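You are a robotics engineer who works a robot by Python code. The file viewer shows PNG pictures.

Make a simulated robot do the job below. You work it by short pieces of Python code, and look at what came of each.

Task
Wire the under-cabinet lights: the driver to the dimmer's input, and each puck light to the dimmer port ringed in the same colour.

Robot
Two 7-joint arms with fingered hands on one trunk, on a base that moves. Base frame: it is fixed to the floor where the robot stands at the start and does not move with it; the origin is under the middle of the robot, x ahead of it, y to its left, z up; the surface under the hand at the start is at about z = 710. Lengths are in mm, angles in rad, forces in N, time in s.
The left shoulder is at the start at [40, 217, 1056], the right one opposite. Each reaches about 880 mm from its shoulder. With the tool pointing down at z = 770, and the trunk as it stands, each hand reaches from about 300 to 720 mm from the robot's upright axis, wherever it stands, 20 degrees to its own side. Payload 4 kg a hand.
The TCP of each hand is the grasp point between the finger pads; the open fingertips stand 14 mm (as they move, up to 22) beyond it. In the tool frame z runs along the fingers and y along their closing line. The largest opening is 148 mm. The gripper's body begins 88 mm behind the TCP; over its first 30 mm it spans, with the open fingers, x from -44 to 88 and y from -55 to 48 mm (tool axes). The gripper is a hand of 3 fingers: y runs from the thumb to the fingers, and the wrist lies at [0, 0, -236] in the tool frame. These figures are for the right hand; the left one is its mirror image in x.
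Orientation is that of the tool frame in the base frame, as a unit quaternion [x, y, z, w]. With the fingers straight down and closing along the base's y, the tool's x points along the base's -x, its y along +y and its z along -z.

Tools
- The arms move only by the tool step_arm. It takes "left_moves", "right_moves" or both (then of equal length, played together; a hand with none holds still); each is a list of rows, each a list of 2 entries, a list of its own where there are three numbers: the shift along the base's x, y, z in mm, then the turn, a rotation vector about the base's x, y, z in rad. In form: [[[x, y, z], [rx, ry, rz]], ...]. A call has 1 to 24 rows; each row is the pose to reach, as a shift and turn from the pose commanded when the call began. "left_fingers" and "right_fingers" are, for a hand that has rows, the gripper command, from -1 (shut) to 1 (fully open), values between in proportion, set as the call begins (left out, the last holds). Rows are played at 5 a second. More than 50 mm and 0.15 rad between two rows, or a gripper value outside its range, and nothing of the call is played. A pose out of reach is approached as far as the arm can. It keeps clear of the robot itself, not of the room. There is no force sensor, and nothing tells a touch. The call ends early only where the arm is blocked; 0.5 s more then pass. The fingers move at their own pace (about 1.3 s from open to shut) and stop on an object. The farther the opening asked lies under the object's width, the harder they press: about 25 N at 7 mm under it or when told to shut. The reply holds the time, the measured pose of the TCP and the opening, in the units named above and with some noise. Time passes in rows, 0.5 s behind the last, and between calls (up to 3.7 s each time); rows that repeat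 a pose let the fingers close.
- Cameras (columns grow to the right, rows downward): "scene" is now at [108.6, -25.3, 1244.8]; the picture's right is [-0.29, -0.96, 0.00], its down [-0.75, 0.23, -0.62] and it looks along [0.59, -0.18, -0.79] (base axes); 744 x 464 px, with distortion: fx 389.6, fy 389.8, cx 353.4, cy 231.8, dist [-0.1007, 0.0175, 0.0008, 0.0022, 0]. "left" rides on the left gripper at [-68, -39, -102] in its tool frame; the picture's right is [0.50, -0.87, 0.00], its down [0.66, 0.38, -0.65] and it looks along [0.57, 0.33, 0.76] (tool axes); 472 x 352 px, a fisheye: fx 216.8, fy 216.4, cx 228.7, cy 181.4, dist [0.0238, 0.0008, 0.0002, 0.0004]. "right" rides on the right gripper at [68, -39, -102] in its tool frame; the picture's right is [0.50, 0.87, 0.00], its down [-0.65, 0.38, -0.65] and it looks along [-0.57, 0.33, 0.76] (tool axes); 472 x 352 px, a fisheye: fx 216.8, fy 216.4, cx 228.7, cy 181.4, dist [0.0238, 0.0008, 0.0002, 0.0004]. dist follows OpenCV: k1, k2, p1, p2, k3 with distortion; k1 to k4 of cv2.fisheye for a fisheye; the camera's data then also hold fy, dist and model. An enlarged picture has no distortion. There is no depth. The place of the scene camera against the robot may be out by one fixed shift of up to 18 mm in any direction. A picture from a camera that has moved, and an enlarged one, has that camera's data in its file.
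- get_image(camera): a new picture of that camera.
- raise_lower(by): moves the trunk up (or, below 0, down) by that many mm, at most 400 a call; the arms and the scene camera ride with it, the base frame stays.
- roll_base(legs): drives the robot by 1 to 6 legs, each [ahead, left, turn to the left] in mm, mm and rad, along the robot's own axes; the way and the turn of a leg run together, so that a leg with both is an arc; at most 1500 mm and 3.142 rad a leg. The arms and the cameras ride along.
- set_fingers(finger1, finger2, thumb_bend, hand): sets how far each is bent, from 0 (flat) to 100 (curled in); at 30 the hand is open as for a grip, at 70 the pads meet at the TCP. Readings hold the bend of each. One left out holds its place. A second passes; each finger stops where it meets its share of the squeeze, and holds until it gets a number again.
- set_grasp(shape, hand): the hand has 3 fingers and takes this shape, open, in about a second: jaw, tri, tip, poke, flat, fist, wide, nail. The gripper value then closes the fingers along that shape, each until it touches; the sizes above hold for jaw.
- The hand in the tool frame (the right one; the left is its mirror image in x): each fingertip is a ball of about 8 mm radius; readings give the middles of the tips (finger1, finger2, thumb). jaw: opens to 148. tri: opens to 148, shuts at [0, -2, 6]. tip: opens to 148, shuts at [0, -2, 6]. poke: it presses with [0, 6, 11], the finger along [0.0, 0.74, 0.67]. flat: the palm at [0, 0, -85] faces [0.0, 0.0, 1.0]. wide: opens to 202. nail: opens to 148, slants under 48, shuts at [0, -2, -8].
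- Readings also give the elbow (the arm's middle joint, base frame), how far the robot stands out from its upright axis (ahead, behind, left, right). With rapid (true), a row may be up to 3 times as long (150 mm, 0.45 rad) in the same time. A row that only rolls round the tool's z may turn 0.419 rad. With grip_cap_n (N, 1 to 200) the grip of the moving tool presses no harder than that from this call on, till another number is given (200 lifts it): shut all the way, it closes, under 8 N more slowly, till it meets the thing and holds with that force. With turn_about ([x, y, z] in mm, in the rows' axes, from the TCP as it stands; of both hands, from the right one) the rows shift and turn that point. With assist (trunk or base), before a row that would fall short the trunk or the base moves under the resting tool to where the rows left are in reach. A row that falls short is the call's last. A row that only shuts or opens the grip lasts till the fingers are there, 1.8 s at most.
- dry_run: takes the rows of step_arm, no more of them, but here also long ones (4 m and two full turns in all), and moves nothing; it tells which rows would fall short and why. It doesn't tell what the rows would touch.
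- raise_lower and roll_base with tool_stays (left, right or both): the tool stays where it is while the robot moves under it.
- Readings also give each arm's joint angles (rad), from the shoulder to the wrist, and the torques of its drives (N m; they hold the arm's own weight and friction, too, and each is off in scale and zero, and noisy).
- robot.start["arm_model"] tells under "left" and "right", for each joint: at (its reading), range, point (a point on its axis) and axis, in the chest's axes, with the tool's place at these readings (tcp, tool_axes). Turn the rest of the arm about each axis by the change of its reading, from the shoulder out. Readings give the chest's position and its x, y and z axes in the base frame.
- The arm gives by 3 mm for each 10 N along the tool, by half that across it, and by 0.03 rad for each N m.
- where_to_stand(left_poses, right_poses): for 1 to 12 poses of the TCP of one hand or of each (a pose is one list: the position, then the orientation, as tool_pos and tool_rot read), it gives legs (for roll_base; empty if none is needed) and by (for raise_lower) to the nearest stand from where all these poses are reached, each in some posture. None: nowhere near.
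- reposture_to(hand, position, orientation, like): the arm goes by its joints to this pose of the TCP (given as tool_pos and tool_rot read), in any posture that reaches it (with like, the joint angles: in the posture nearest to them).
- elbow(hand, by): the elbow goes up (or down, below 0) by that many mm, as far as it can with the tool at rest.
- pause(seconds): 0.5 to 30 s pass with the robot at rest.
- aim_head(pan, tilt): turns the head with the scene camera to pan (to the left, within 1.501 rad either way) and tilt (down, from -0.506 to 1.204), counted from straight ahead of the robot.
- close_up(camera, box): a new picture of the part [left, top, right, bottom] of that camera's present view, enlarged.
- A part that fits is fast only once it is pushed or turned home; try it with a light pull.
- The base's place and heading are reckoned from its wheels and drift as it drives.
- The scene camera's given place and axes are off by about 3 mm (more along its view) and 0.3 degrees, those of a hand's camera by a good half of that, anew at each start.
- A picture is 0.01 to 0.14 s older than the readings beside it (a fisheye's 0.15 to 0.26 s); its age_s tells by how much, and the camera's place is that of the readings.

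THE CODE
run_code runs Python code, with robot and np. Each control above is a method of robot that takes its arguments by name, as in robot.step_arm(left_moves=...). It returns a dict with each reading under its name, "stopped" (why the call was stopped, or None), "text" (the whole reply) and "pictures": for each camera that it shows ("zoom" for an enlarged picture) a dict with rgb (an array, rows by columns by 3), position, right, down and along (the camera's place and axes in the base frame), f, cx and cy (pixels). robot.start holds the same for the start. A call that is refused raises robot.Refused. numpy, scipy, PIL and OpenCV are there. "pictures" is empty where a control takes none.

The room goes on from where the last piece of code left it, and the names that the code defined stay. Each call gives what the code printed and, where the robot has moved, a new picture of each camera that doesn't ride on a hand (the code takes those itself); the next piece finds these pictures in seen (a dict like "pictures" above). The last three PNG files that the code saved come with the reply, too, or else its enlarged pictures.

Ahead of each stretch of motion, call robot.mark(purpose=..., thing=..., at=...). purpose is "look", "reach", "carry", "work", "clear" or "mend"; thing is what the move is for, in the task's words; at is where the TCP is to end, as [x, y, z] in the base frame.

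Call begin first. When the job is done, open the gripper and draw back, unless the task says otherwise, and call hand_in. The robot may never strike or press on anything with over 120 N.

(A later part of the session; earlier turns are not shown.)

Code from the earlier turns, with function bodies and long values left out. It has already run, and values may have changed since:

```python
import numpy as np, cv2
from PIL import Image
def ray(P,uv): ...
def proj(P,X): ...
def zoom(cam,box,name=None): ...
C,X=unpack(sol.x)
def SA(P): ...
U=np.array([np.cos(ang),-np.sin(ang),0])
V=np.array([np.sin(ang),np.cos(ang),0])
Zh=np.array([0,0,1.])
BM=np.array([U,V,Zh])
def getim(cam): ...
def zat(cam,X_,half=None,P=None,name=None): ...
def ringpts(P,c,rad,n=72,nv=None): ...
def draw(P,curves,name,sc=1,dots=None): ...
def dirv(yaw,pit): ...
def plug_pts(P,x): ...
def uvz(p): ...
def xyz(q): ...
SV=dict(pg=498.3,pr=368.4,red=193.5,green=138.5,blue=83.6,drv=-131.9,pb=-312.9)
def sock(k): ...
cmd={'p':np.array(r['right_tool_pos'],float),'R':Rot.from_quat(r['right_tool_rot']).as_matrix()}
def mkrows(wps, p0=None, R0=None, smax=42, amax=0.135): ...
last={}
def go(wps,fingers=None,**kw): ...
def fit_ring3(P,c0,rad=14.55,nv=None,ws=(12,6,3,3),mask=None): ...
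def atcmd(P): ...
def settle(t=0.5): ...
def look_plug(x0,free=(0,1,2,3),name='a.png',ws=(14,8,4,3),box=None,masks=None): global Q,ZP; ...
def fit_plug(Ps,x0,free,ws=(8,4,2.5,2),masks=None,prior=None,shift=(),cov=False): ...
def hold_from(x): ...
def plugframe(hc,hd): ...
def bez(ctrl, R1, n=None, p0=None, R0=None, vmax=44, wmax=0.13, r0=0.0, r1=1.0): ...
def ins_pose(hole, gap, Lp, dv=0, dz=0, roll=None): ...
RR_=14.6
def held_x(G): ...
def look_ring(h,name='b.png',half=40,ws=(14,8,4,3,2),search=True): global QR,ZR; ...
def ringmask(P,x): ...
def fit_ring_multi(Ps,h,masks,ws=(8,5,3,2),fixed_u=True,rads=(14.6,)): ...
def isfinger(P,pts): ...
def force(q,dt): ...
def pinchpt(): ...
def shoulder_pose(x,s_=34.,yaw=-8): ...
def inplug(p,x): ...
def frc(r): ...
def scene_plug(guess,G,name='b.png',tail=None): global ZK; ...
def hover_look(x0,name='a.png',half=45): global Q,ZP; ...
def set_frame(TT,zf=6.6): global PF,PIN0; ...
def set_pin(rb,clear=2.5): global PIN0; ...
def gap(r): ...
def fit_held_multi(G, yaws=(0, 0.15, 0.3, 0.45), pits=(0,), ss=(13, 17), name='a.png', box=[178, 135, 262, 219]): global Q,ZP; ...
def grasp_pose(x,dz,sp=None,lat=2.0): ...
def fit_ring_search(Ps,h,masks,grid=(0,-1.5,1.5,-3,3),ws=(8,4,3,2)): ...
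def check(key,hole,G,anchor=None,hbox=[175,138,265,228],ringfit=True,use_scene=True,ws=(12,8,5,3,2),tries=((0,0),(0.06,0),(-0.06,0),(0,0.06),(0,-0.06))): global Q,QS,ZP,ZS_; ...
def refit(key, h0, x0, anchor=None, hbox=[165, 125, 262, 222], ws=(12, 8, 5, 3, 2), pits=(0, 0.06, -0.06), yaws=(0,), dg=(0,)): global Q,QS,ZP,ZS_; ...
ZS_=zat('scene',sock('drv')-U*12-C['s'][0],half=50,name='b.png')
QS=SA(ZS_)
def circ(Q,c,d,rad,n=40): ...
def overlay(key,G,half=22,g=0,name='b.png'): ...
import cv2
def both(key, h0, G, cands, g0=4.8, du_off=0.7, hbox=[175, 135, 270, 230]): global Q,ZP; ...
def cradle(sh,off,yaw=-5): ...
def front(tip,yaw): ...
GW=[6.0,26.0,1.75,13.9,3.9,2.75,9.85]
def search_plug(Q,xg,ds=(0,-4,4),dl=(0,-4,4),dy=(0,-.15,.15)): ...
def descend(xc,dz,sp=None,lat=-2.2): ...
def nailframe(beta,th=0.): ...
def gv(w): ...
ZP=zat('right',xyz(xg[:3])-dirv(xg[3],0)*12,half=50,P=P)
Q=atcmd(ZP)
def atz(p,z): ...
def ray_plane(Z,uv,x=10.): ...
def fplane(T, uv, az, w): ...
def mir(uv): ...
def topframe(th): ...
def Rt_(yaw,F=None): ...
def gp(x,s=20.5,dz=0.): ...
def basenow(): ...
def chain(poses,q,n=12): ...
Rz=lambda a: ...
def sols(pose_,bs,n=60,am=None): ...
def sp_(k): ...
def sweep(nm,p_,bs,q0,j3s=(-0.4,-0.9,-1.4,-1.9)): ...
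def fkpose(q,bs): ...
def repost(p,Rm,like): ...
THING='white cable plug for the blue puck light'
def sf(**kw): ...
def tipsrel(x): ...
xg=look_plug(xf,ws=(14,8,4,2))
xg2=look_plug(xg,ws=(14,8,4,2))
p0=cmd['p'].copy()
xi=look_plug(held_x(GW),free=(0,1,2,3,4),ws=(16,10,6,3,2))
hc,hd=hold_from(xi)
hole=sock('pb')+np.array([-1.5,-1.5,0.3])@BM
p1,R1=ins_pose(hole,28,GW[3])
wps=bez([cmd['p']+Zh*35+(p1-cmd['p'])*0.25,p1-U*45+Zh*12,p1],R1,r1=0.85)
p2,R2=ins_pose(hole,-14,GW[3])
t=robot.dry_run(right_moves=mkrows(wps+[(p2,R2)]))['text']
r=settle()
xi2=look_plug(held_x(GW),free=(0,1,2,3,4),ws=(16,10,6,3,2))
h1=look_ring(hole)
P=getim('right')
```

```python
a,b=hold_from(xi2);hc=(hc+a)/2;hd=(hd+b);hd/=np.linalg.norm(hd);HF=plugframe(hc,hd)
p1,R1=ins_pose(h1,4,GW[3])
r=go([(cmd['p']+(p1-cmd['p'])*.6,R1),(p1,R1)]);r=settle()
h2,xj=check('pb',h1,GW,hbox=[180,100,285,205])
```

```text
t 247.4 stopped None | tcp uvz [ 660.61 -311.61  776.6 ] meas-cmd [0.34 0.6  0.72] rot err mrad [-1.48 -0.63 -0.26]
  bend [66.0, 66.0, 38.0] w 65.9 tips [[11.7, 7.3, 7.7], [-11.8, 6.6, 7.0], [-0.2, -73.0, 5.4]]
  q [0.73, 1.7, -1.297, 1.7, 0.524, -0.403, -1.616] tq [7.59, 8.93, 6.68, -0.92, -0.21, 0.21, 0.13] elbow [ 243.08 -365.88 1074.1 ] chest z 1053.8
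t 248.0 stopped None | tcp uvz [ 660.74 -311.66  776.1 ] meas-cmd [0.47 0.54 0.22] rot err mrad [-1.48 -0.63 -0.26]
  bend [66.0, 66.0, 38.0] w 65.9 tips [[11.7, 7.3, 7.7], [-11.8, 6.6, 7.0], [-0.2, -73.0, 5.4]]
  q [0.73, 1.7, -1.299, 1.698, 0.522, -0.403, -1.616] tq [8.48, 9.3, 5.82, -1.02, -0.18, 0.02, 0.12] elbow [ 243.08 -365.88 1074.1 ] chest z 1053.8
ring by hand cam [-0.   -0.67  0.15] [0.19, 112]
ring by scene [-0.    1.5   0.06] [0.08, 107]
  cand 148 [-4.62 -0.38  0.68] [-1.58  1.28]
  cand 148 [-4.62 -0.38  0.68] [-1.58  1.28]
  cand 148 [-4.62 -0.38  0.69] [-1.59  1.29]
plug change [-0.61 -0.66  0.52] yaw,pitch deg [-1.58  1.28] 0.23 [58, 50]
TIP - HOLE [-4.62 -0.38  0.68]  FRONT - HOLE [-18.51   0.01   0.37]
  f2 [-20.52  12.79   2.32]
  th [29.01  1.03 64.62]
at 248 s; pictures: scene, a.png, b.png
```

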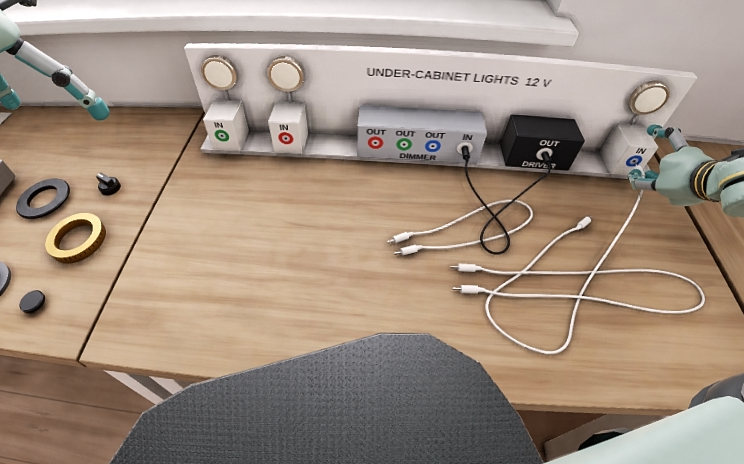

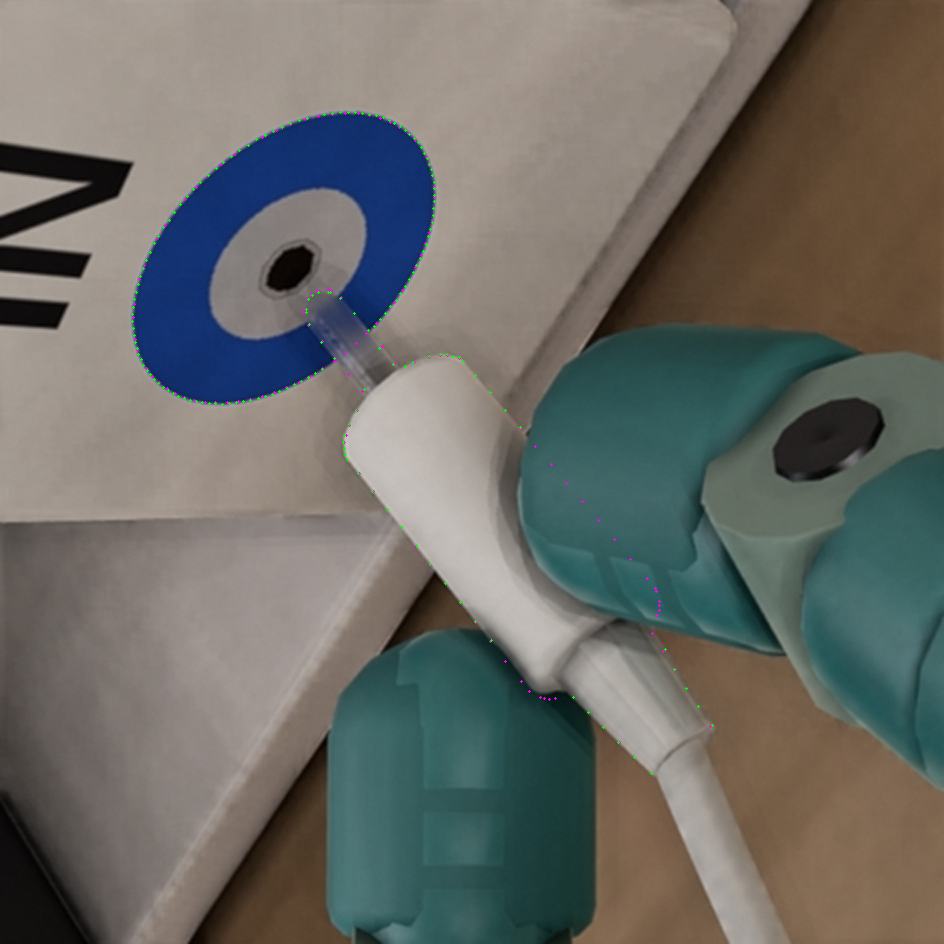

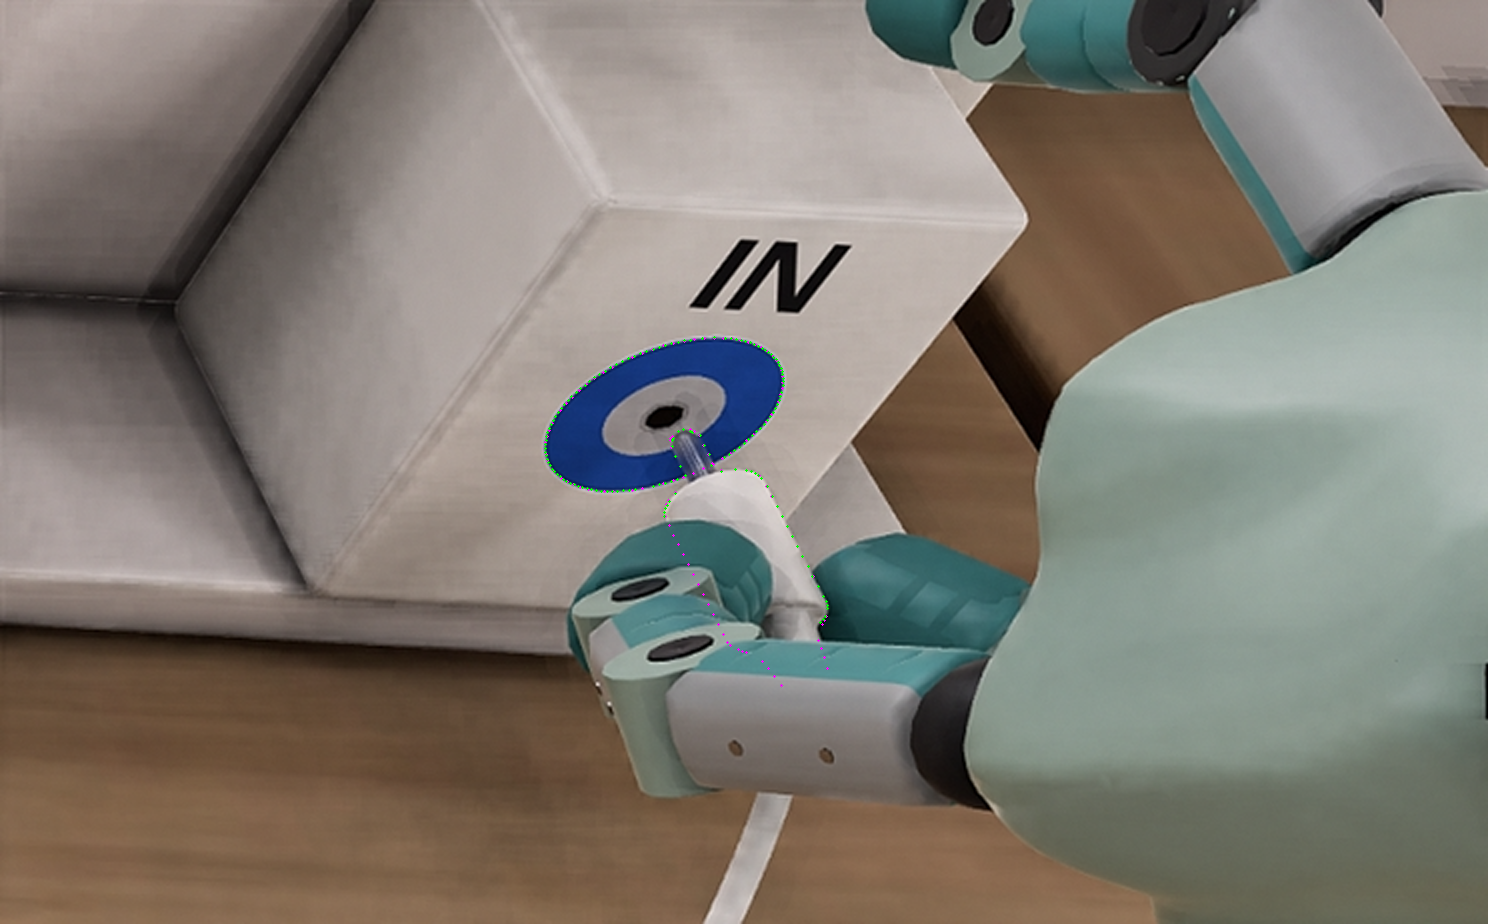

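```python
hc,hd=hold_from(xj);HF=plugframe(hc,hd);print(hc,hd)
def insert(h,over=1.5,first=2.5,step=4.):
    pa,Ra=ins_pose(h,first,GW[3]);pb_,Rb=ins_pose(h,-GW[3]-over,GW[3])
    robot.mark(purpose='work',thing=THING,at=[float(v) for v in pb_])
    r=go([(pa,Ra,step),(pb_,Rb,step)]);print('F',frc(r));r=settle();print('F',frc(r));return r
t0=np.array(last['right_joint torques'])
r=insert(h2)
h3,xk=refit('pb',h2,np.r_[uvz(h2-U*3),0,0,GW],hbox=[185,115,290,220],dg=(0,-3,2),pits=(0,))
```

```text
[ 0.92 -4.74 24.31] [-0.   -0.64  0.77]
t 249.9 stopped None | tcp uvz [ 679.48 -312.99  776.5 ] meas-cmd [-1.03 -0.18  0.5 ] rot err mrad [-2.76  4.97 -3.3 ]
  bend [67.0, 67.0, 38.0] w 65.2 tips [[8.1, 6.5, 9.1], [-8.4, 7.1, 8.7], [-0.2, -73.0, 5.4]]
  q [0.628, 1.658, -1.145, 1.602, 0.824, -0.372, -1.958] tq [9.18, 10.13, 6.41, -1.33, -0.14, 0.25, 0.22] elbow [ 255.76 -361.77 1067.7 ] chest z 1053.4
F [-1.19  0.55  2.2 ]
t 250.4 stopped None | tcp uvz [ 679.39 -313.03  776.4 ] meas-cmd [-1.12 -0.22  0.4 ] rot err mrad [-2.76  4.97 -3.3 ]
  bend [67.0, 67.0, 38.0] w 65.2 tips [[8.1, 6.5, 9.1], [-8.4, 7.1, 8.7], [-0.2, -73.0, 5.4]]
  q [0.628, 1.658, -1.145, 1.602, 0.826, -0.374, -1.958] tq [8.92, 9.31, 6.2, -0.94, -0.17, 0.31, 0.05] elbow [ 255.76 -361.77 1067.7 ] chest z 1053.4
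F [0.01 0.99 0.99]
ring by hand cam [ 0.   -0.41  1.72] [0.72, 82]
ring by scene [-0.    1.38  0.1 ] [0.13, 83]
  cand 34 FRONT-HOLE [1.   0.04 1.89] yaw,pitch [0.18 7.09] (0.56, 40)
  cand 24 FRONT-HOLE [-5.18  0.   -0.68] yaw,pitch [-4.87  8.14] (0.76, 33)
  cand 21 FRONT-HOLE [-5.02 -1.35  2.5 ] yaw,pitch [ 5.43 -6.17] (0.67, 27)
  f2 [-19.21   9.82  -0.39]
  th [36.81  1.3  56.91]
  MID [-16.82   5.91   6.96]
at 250 s; pictures: scene, a.png, b.png
```

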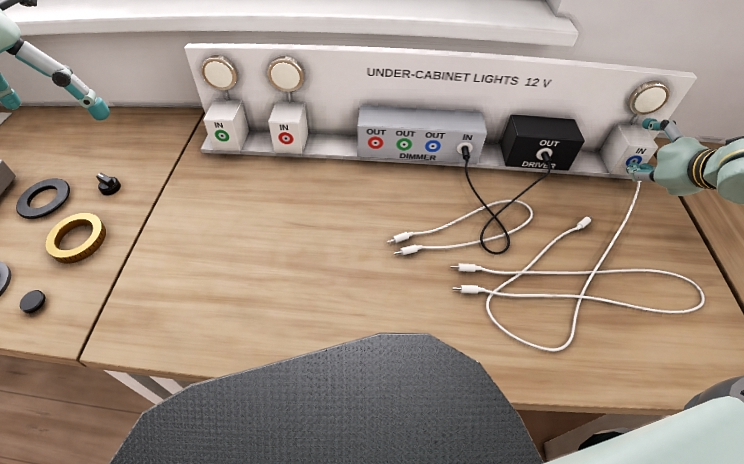

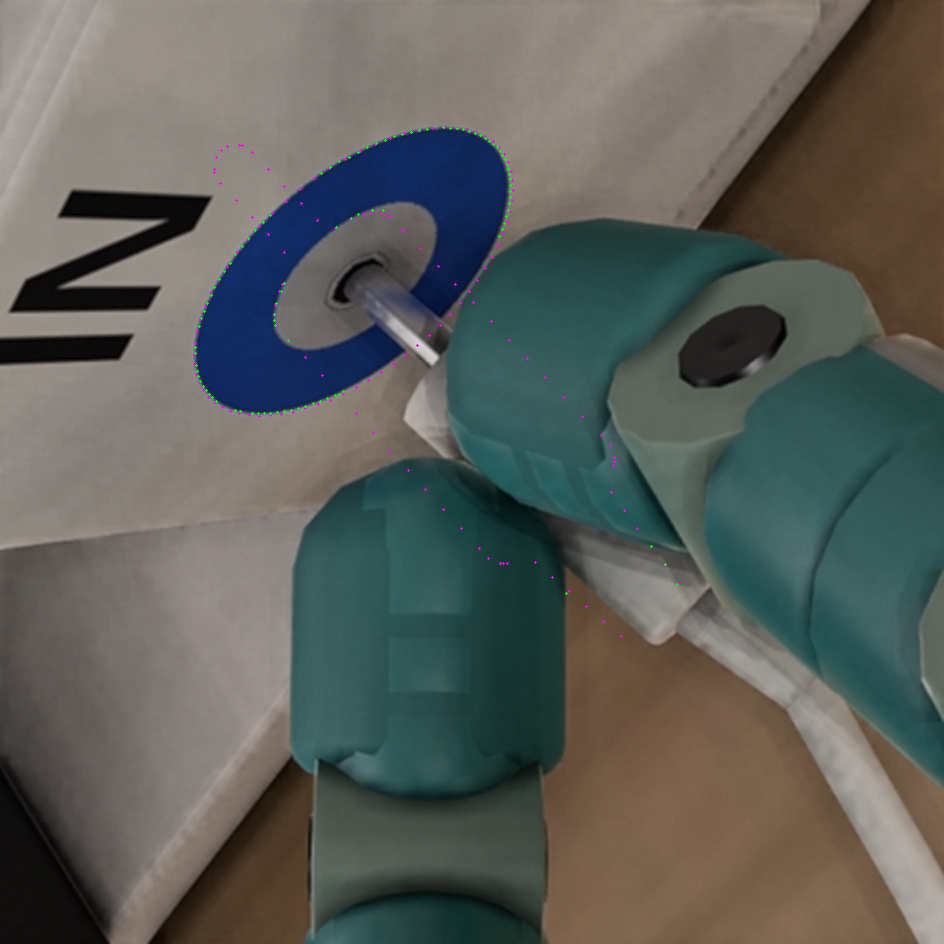

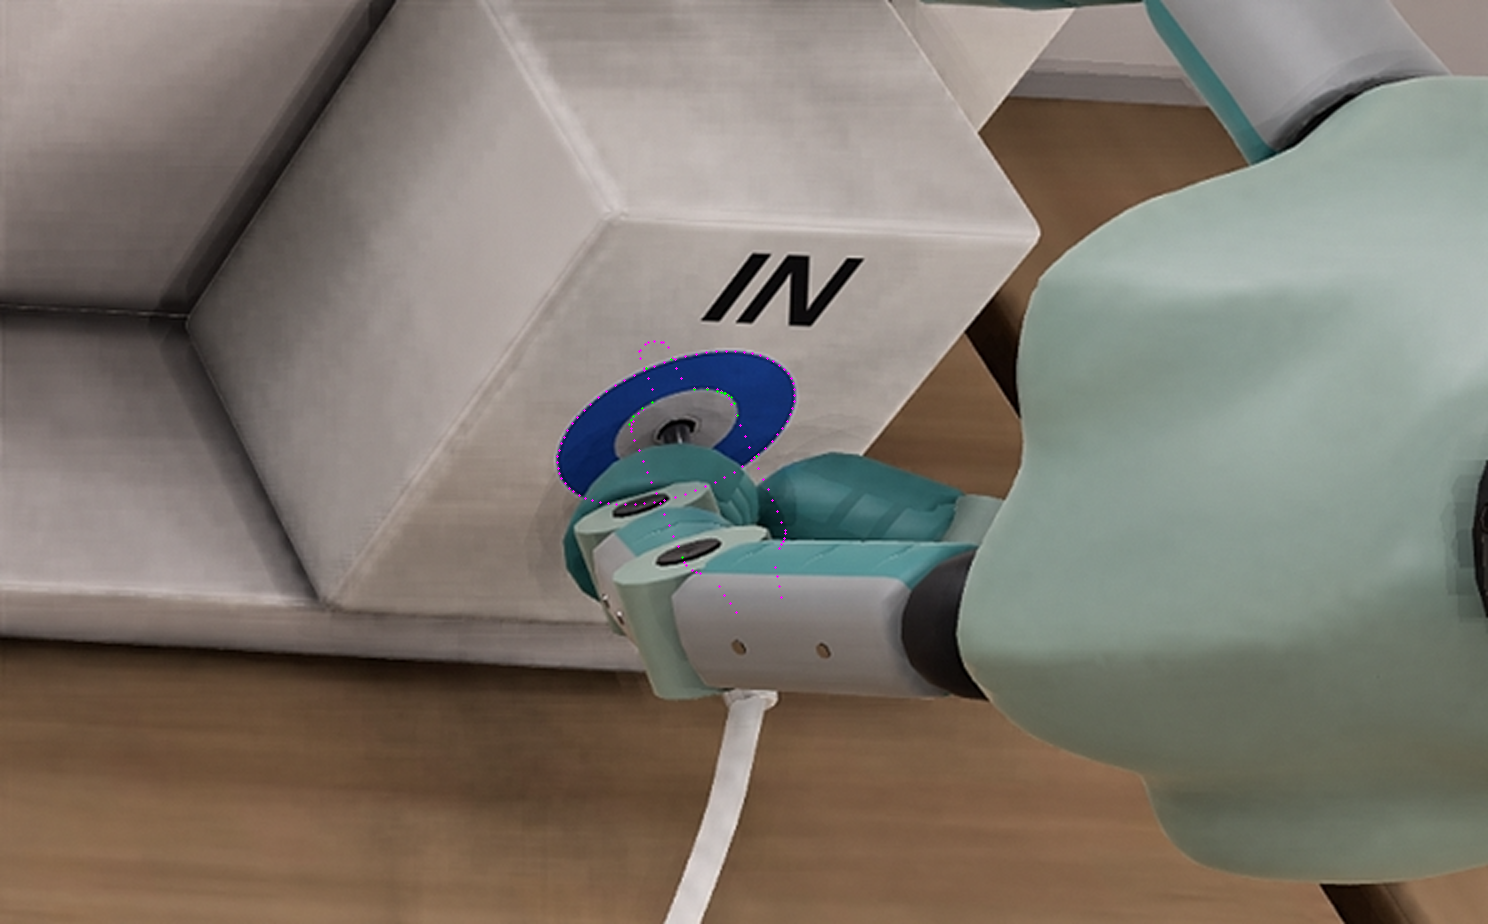

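```python
hq,*e=fit_ring_multi([Q],h2,[lambda p:np.ones(len(p),bool)],ws=(24,16,10,5,3,2));print((hq-h2)@BM.T,e)
# size and depth of the ring free
c3,e3,n3=fit_ring3(Q,hq,RR_,ws=(6,4,3,2),mask=lambda p:~isfinger(Q,p));print('ring3',(c3-h2)@BM.T,e3,n3)
Qa=dict(Q);Qa['position']=Q['position']+h2-c3
QSa=dict(QS);QSa['position']=QS['position']+h2-h3
def tri2(Ps,uvs):
    A=np.zeros((3,3));b=np.zeros(3)
    for P,uv in zip(Ps,uvs):
        d=ray(P,np.array(uv,float));M=np.eye(3)-np.outer(d,d);A+=M;b+=M@P['position']
    X=np.linalg.solve(A,b);return X,[np.round(proj(P,X)-uv,1) for P,uv in zip(Ps,uvs)]
te,err=tri2([Qa,QSa],[(682/2,612/2),(750/2,697/2)]);print('tail end - hole',(te-h2)@BM.T,err,np.linalg.norm(te-h2))
d=(h2-te)/np.linalg.norm(h2-te);x0=np.r_[uvz(te+d*35.85),np.arctan2(d@V,d@U),np.arcsin(d[2]),GW];print(x0[:5],np.degrees(x0[3:5]))
draw(ZP,[plug_pts(Qa,x0)],'a.png',2);draw(ZS_,[plug_pts(QSa,x0)],'b.png',2)
xs_=x0.copy();xs_[:3]=uvz(xyz(x0[:3])+c3-h2);tipsrel(xs_)
```

```text
[-0.   -0.47  1.69] [0.67, 118]
ring3 [1.39 0.7  0.03] 0.27 62
tail end - hole [-39.02  -0.41 -10.85] [array([30.6,  8.4]), array([ -6.7, -15. ])] 40.50155327595223
[ 696.27 -313.86  762.89    0.01    0.27] [ 0.6  15.54]
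  f1 [-13.26  -7.62   6.05]
  f2 [-13.77   8.89   5.97]
  th [50.01  0.02 54.43]
at 250 s; pictures: a.png, b.png
```

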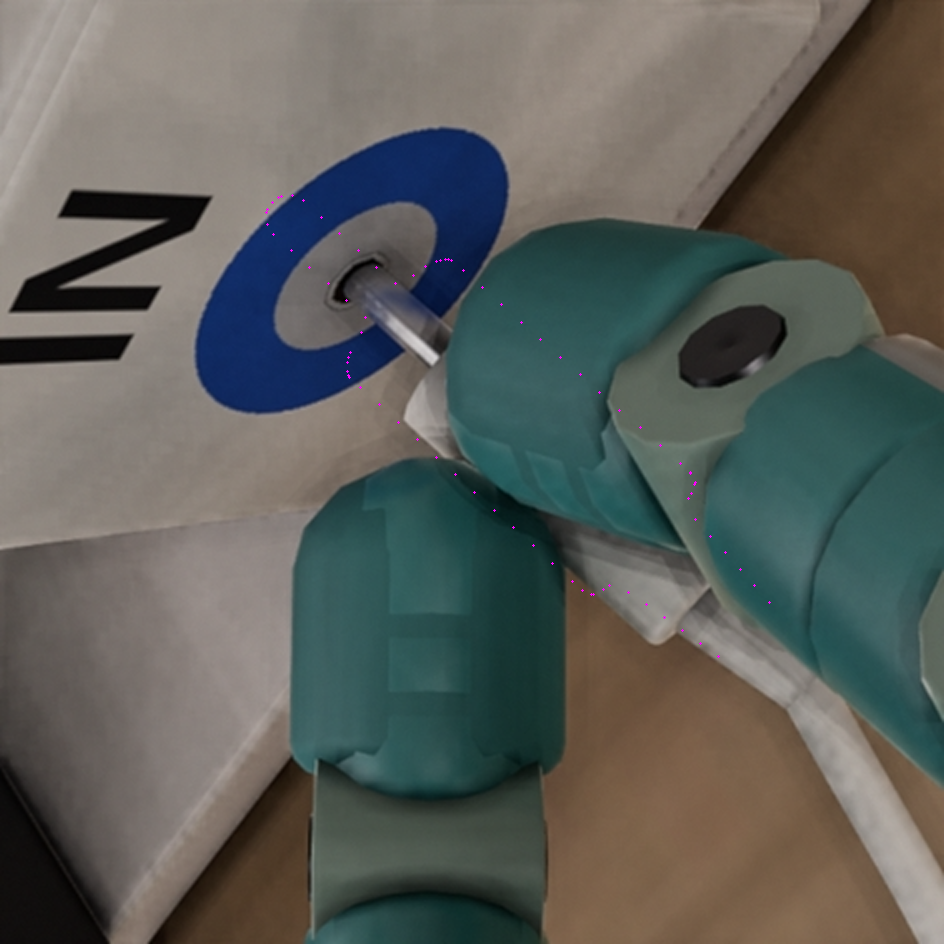

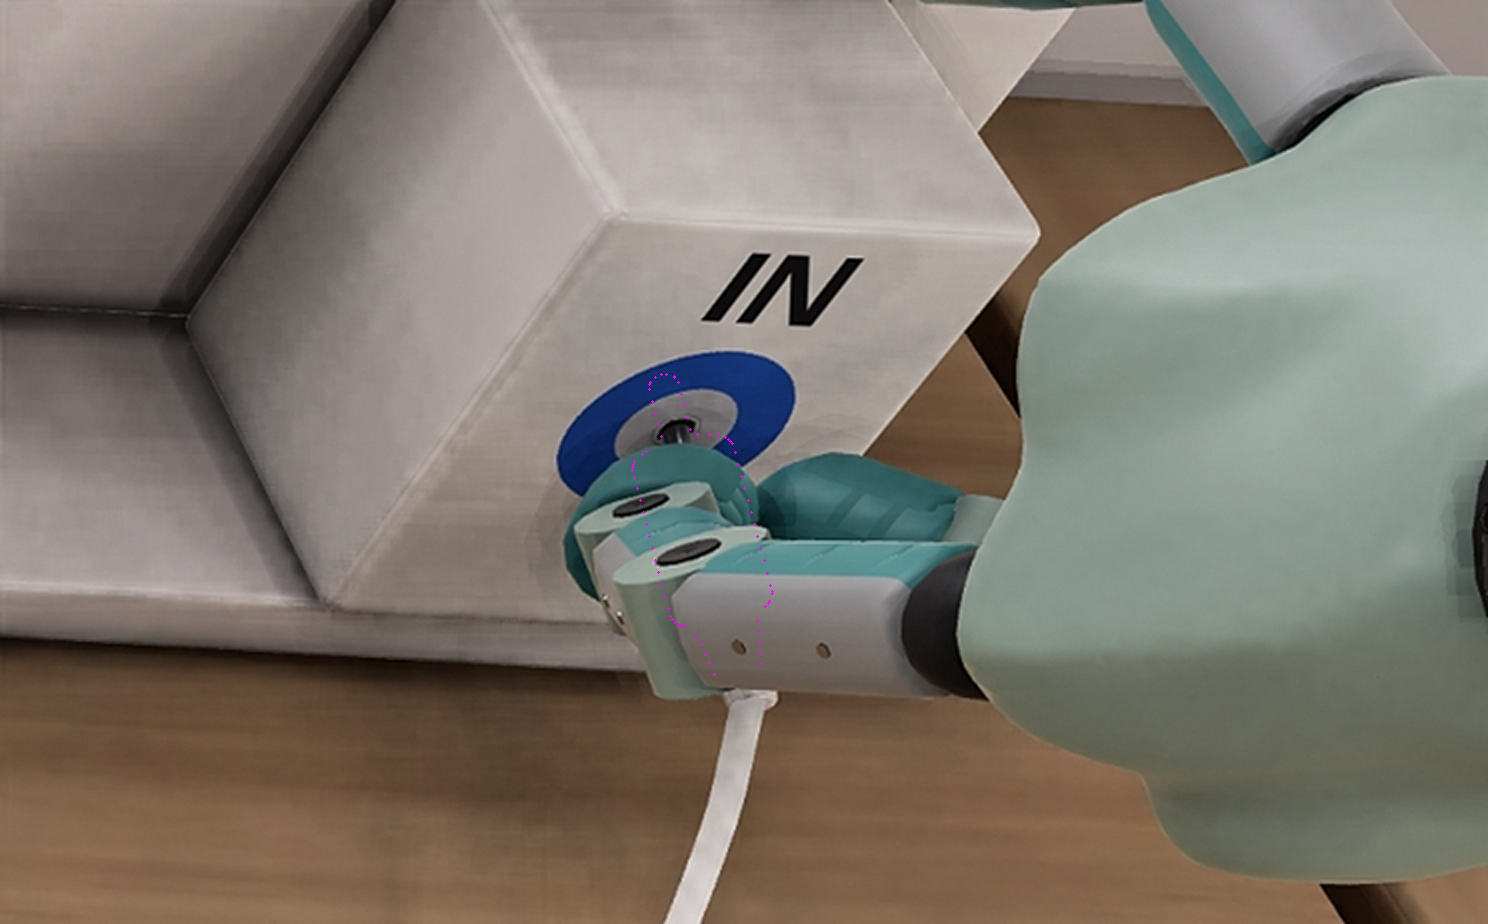

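```python
te,err=tri2([Qa,QSa],[(803/2,700/2),(750/2,697/2)]);print('tail end - hole',(te-h2)@BM.T,err,np.linalg.norm(te-h2))
d=(h2-te)/np.linalg.norm(h2-te);x0=np.r_[uvz(te+d*35.85),np.arctan2(d@V,d@U),np.arcsin(d[2]),GW];print(x0[:5],np.degrees(x0[3:5]))
ZP=zoom('right',[195,125,305,235]);Q=atcmd(ZP);Qa=dict(Q);Qa['position']=Q['position']+h2-c3
xm,e,n=fit_plug([Qa,QSa],x0,[0,1,2,3,4],ws=(10,6,4,2));print(xm[:5],np.degrees(xm[3:5]),e,n,'tip-hole',(xyz(xm[:3])+dirv(*xm[3:5])*13.9-h2)@BM.T)
draw(ZP,[plug_pts(Qa,xm)],'a.png',2,dots=fit_plug.edges[:1]);draw(ZS_,[plug_pts(QSa,xm)],'b.png',2)
xs_=xm.copy();xs_[:3]=uvz(xyz(xm[:3])+c3-h2);tipsrel(xs_)
```

```text
tail end - hole [-45.59  -0.05 -11.01] [array([-2.7, -0.7]), array([0.7, 1.3])] 46.90156314113009
[ 690.01 -313.82  761.54    0.      0.24] [ 0.06 13.58]
[ 690.43 -314.37  761.44    0.02    0.27] [ 0.95 15.42] 0.32 63 tip-hole [ 3.07 -0.34  1.  ]
  f1 [-7.3  -7.12  5.87]
  f2 [-7.7   9.39  5.77]
  th [55.92  0.22 54.37]
at 250 s; pictures: a.png, b.png
```

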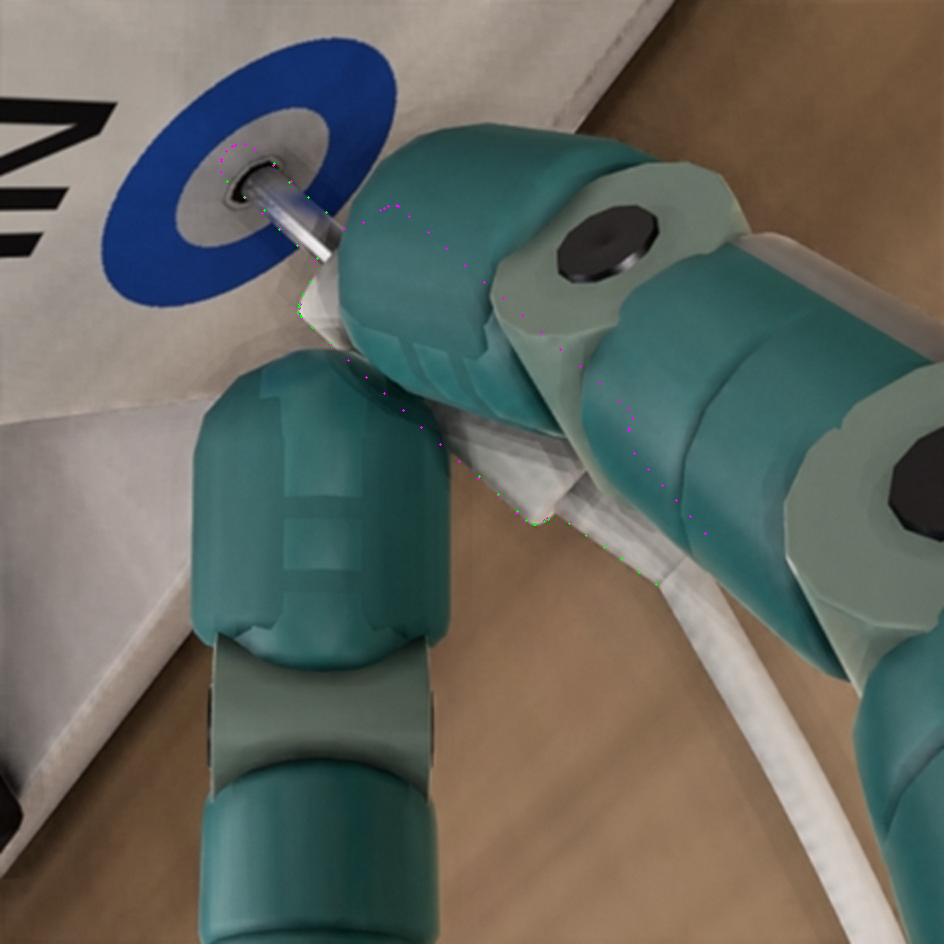

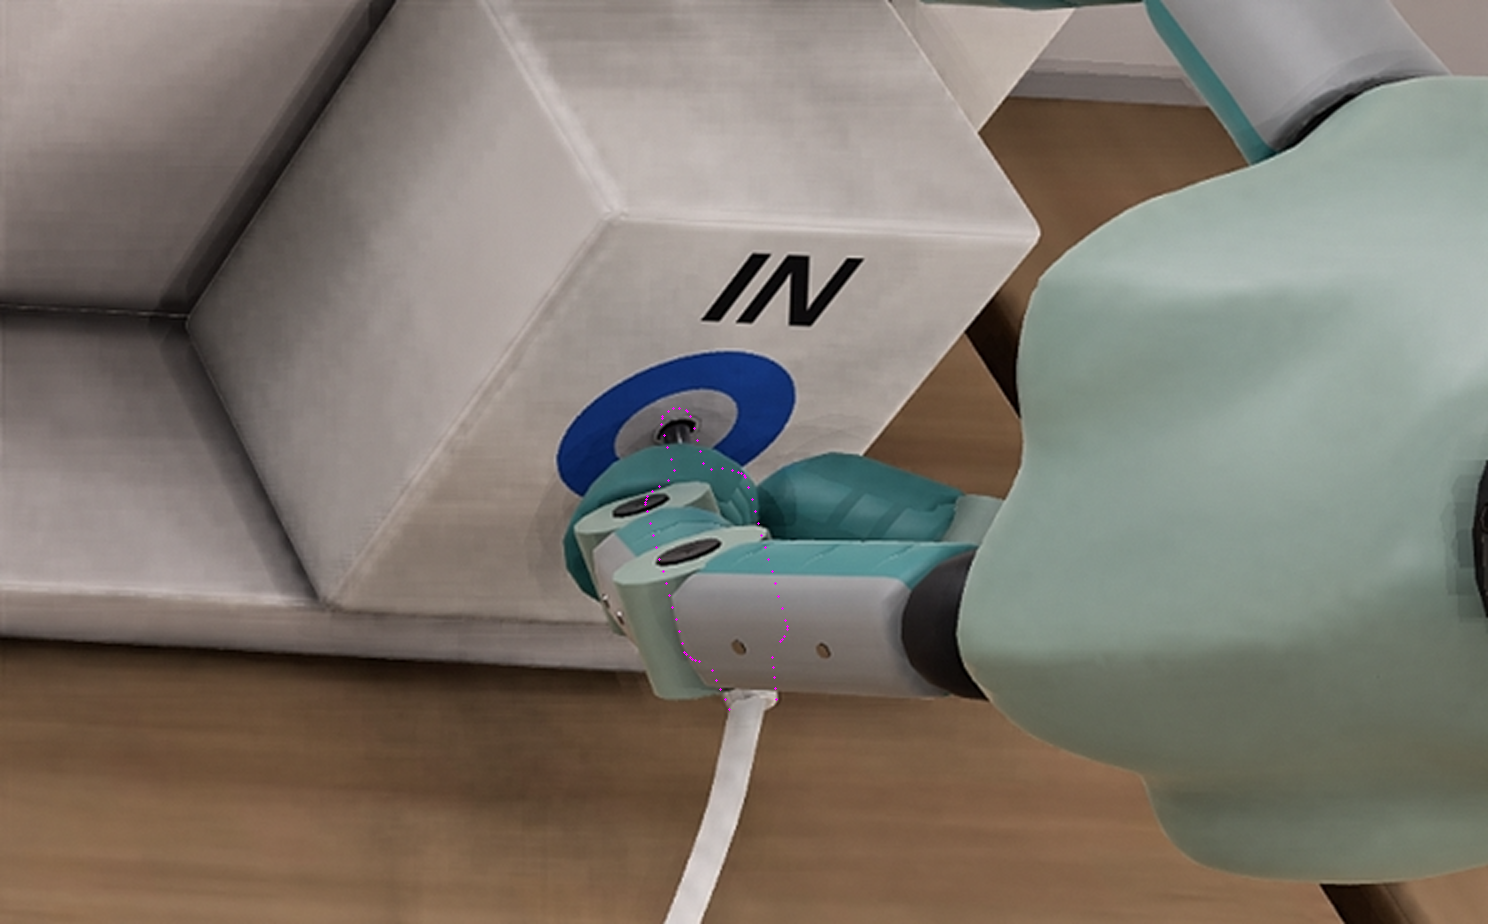

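```python
robot.mark(purpose='mend',thing=THING,at=[float(v) for v in cmd['p']-U*14-Zh*10])
def look2(key,h0,x0,hbox=[185,115,300,230],scene=True,ws=(14,9,5,3,2),tries=((0,0),(0,.1),(0,-.1),(.08,0),(-.08,0)),anchor=None,pin=True):
    # ring (3D, by the hand camera) and plug in or at it; x0 is given relative to h0
    global ZP,Q,ZS_,QS
    ZP=zoom('right',hbox);Q=atcmd(ZP)
    hq,*e=fit_ring_multi([Q],h0,[ringmask(Q,x0)],ws=(24,16,10,5,3,2))
    xq=x0.copy();xq[:3]=uvz(xyz(x0[:3])+hq-h0);mk=ringmask(Q,xq)
    h,e3,n3=fit_ring3(Q,hq,RR_,ws=(6,4,3,2),mask=lambda p:mk(p)&~isfinger(Q,p));print('ring',(h-h0)@BM.T,e3,n3)
    x0=x0.copy();x0[:3]=uvz(xyz(x0[:3])+h-h0);Ps=[Q]
    if scene:
        anchor=anchor or key;ha=h+V*(SV[anchor]-SV[key])
        ZS_=zat('scene',(sock(key)+sock(anchor))/2-U*15-C['s'][0],half=50);QS=SA(ZS_);Qa=dict(QS);Qa['position']=QS['position']+ha-sock(anchor)
        c,*e=fit_ring_search([Qa],ha,[ringmask(Qa,x0)],grid=(0,-1.5,1.5),ws=(4,3,2));print('ring by scene',(c-ha)@BM.T,e)
        QS=dict(Qa);QS['position']=Qa['position']+ha-c;Ps.append(QS)
    pr=(lambda y:2*((xyz(y[:3])+dirv(*y[3:5])*(max(0,(h-xyz(y[:3]))@U)+1)/np.cos(y[4])-h)@BM.T)[1:]) if pin else None
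    res_=[]
    for dy,dp in tries:
        xx=x0.copy();L=np.linalg.norm(h-xyz(x0[:3]));m=xyz(x0[:3])+dirv(*x0[3:5])*L;xx[3]+=dy;xx[4]+=dp;xx[:3]=uvz(m-dirv(*xx[3:5])*L)
        try: x,e,n=fit_plug(Ps,xx,[0,1,2,3,4],ws=ws,prior=pr)
        except Exception: continue
        res_.append((n/(e+0.5),x,e,n,fit_plug.edges))
    res_.sort(key=lambda a:-a[0]);_,x,e,n,ed=res_[0]
    for a in res_[:3]: print('  cand',round(a[0]),'TIP-HOLE',(xyz(a[1][:3])+dirv(*a[1][3:5])*x[8]-h)@BM.T,'FRONT-HOLE',(xyz(a[1][:3])-h)@BM.T,'yaw,pitch',np.degrees(a[1][3:5]),a[2:4])
    tipsrel(x)
    draw(ZP,[plug_pts(Q,x),ringpts(Q,h,14.6)[0]],'a.png',2,dots=ed[:1])
    if scene: draw(ZS_,[plug_pts(QS,x),ringpts(QS,h,14.6)[0]],'b.png',1,dots=ed[1:])
    return h,x
r=go([(cmd['p']+Zh*4+U*0.3,cmd['R'],2.5)])
h4,xn=look2('pb',c3,xs_)
```

```text
t 251.1 stopped None | tcp uvz [ 680.32 -312.12  780.5 ] meas-cmd [-0.5   0.69  0.5 ] rot err mrad [-2.76  4.97 -3.3 ]
  bend [67.0, 67.0, 38.0] w 65.8 tips [[8.0, 7.0, 9.8], [-8.4, 7.1, 8.7], [-0.2, -73.0, 5.4]]
  q [0.627, 1.663, -1.136, 1.607, 0.845, -0.38, -1.972] tq [9.74, 10.35, 6.66, -1.06, -0.15, 0.32, 0.12] elbow [ 258.27 -360.23 1067.4 ] chest z 1053.4
ring [-0.46 -0.23  2.36] 0.21 52
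ring by scene [0.   1.58 0.01] [0.11, 81]
  cand 76 TIP-HOLE [ 2.62 -0.78  1.65] FRONT-HOLE [-10.91  -1.03  -1.48] yaw,pitch [ 1.07 13.03] (0.34, 64)
  cand 76 TIP-HOLE [ 2.62 -0.78  1.65] FRONT-HOLE [-10.91  -1.03  -1.48] yaw,pitch [ 1.07 13.03] (0.34, 64)
  cand 56 TIP-HOLE [ 3.9  -0.11  0.49] FRONT-HOLE [-9.32  0.43 -3.8 ] yaw,pitch [-2.33 17.95] (0.53, 58)
  f1 [-6.1  -6.33  4.82]
  f2 [-6.49 10.08  5.55]
  th [55.03  0.82 56.77]
at 251 s; pictures: scene, a.png, b.png
```

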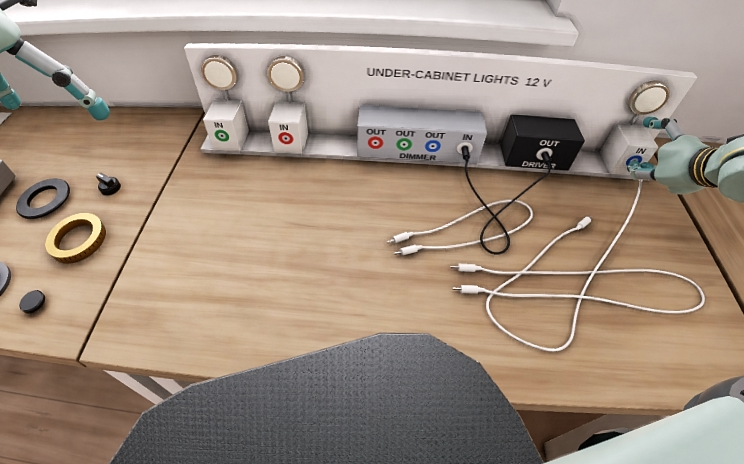

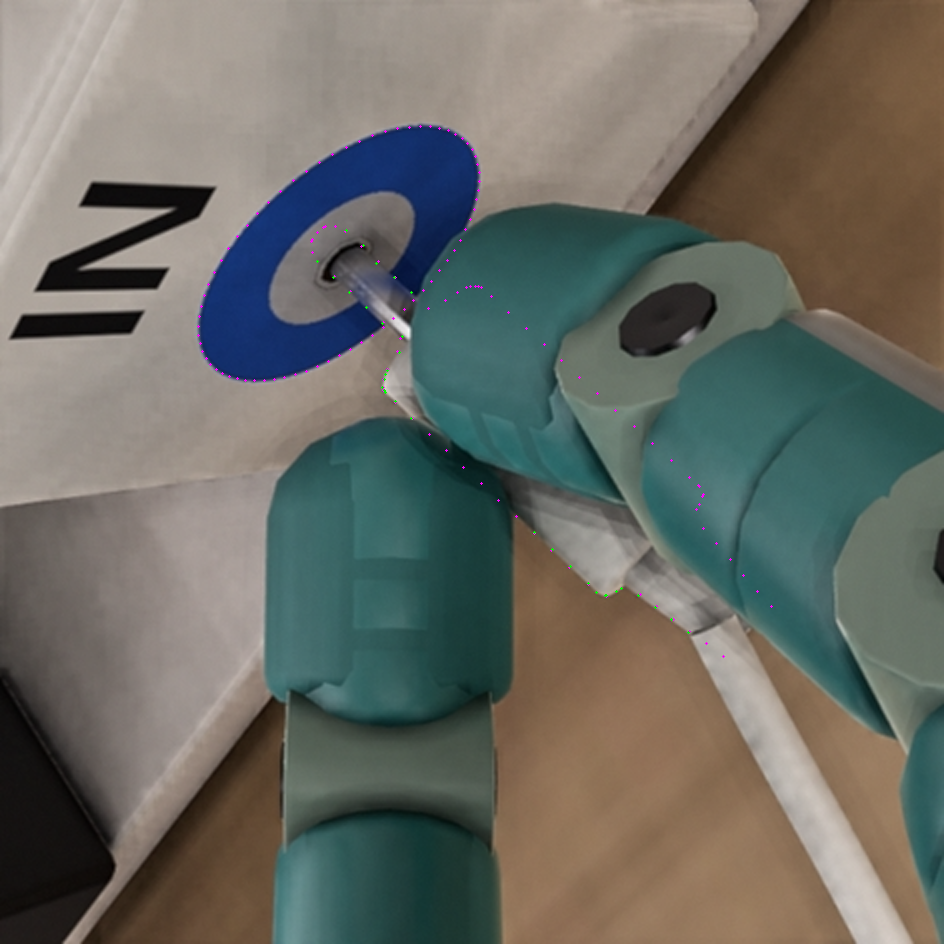

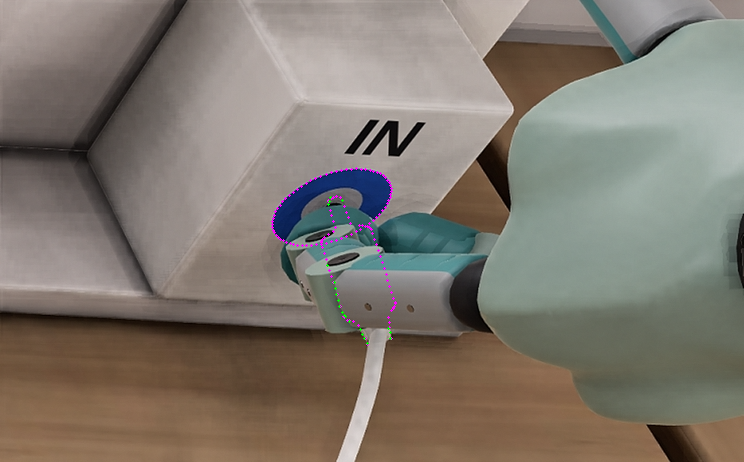

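```python
x0=np.r_[uvz(c3-dirv(0,.17)*11),0,.17,GW]
h4,xn=look2('pb',c3,x0)
```

```text
ring [-0.45 -0.23  2.36] 0.21 51
ring by scene [0.   1.58 0.01] [0.1, 82]
  cand 74 TIP-HOLE [ 2.64 -0.77  1.62] FRONT-HOLE [-10.91  -1.02  -1.5 ] yaw,pitch [ 1.08 12.97] (0.35, 63)
  cand 73 TIP-HOLE [ 2.64 -0.76  1.61] FRONT-HOLE [-10.9   -1.02  -1.5 ] yaw,pitch [ 1.07 12.96] (0.36, 63)
  cand 56 TIP-HOLE [ 2.69 -1.46  2.81] FRONT-HOLE [-10.23  -0.5   -2.24] yaw,pitch [-4.24 21.26] (0.48, 55)
  f1 [-6.11 -6.34  4.83]
  f2 [-6.5  10.07  5.56]
  th [54.96  0.8  56.85]
at 251 s; pictures: a.png, b.png
```

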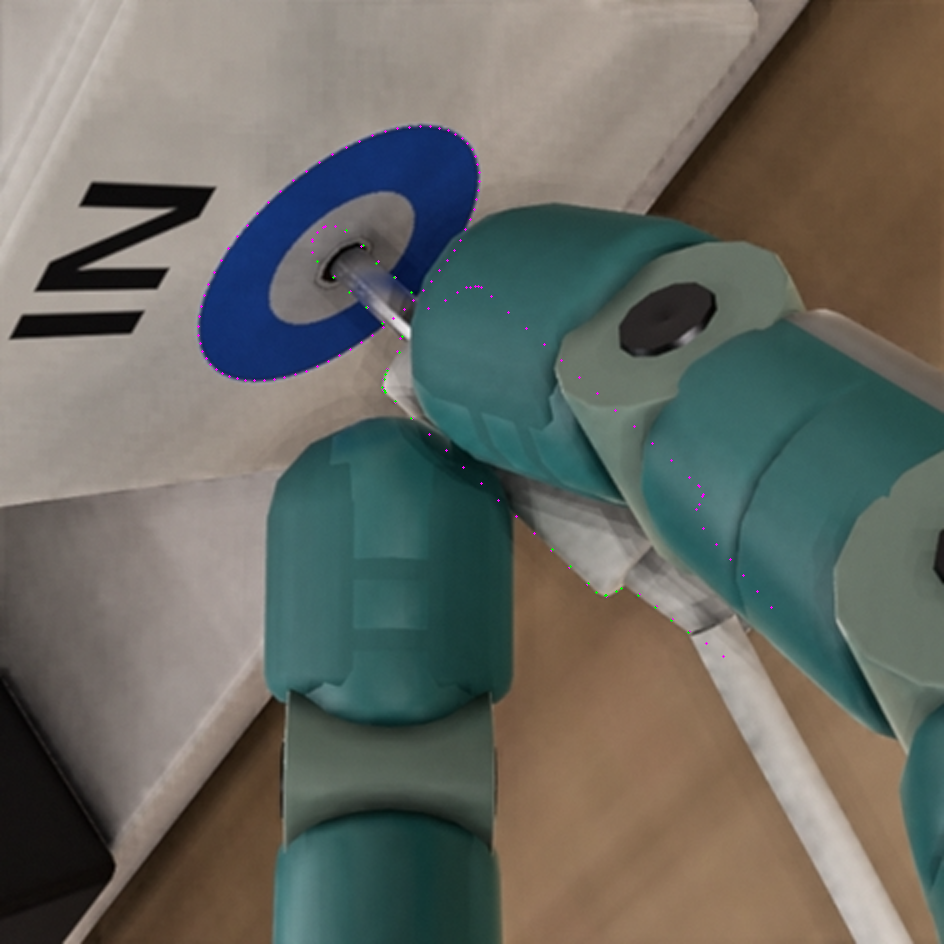

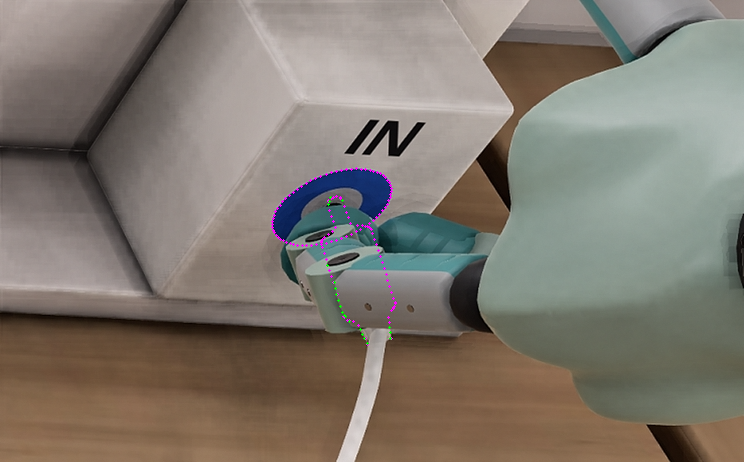

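```python
r=settle()
h4,xn=look2('pb',c3,x0)
```

```text
t 251.6 stopped None | tcp uvz [ 680.45 -311.1   780.1 ] meas-cmd [-0.37  1.72  0.1 ] rot err mrad [-0.72  4.75 -1.11]
  bend [67.0, 68.0, 38.0] w 65.4 tips [[8.0, 7.0, 9.8], [-9.0, 5.9, 8.7], [-0.2, -73.0, 5.4]]
  q [0.627, 1.663, -1.136, 1.609, 0.843, -0.38, -1.972] tq [9.68, 10.67, 6.22, -1.31, -0.21, 0.31, 0.18] elbow [ 258.27 -360.23 1067.4 ] chest z 1053.4
ring [-0.5  -0.57  0.05] 0.19 57
ring by scene [-0.    1.47 -0.06] [0.12, 81]
  cand 74 TIP-HOLE [ 2.03 -2.24  3.61] FRONT-HOLE [-11.46  -1.73   0.27] yaw,pitch [-2.13 13.86] (0.3, 59)
  cand 72 TIP-HOLE [ 2.03 -2.24  3.59] FRONT-HOLE [-11.45  -1.74   0.27] yaw,pitch [-2.13 13.83] (0.3, 58)
  cand 72 TIP-HOLE [ 2.03 -2.2   3.61] FRONT-HOLE [-11.46  -1.71   0.27] yaw,pitch [-2.08 13.88] (0.32, 59)
  f1 [-5.01 -5.64  5.22]
  f2 [-5.34 11.34  6.9 ]
  th [56.4   4.16 56.39]
at 252 s; pictures: scene, a.png, b.png
```

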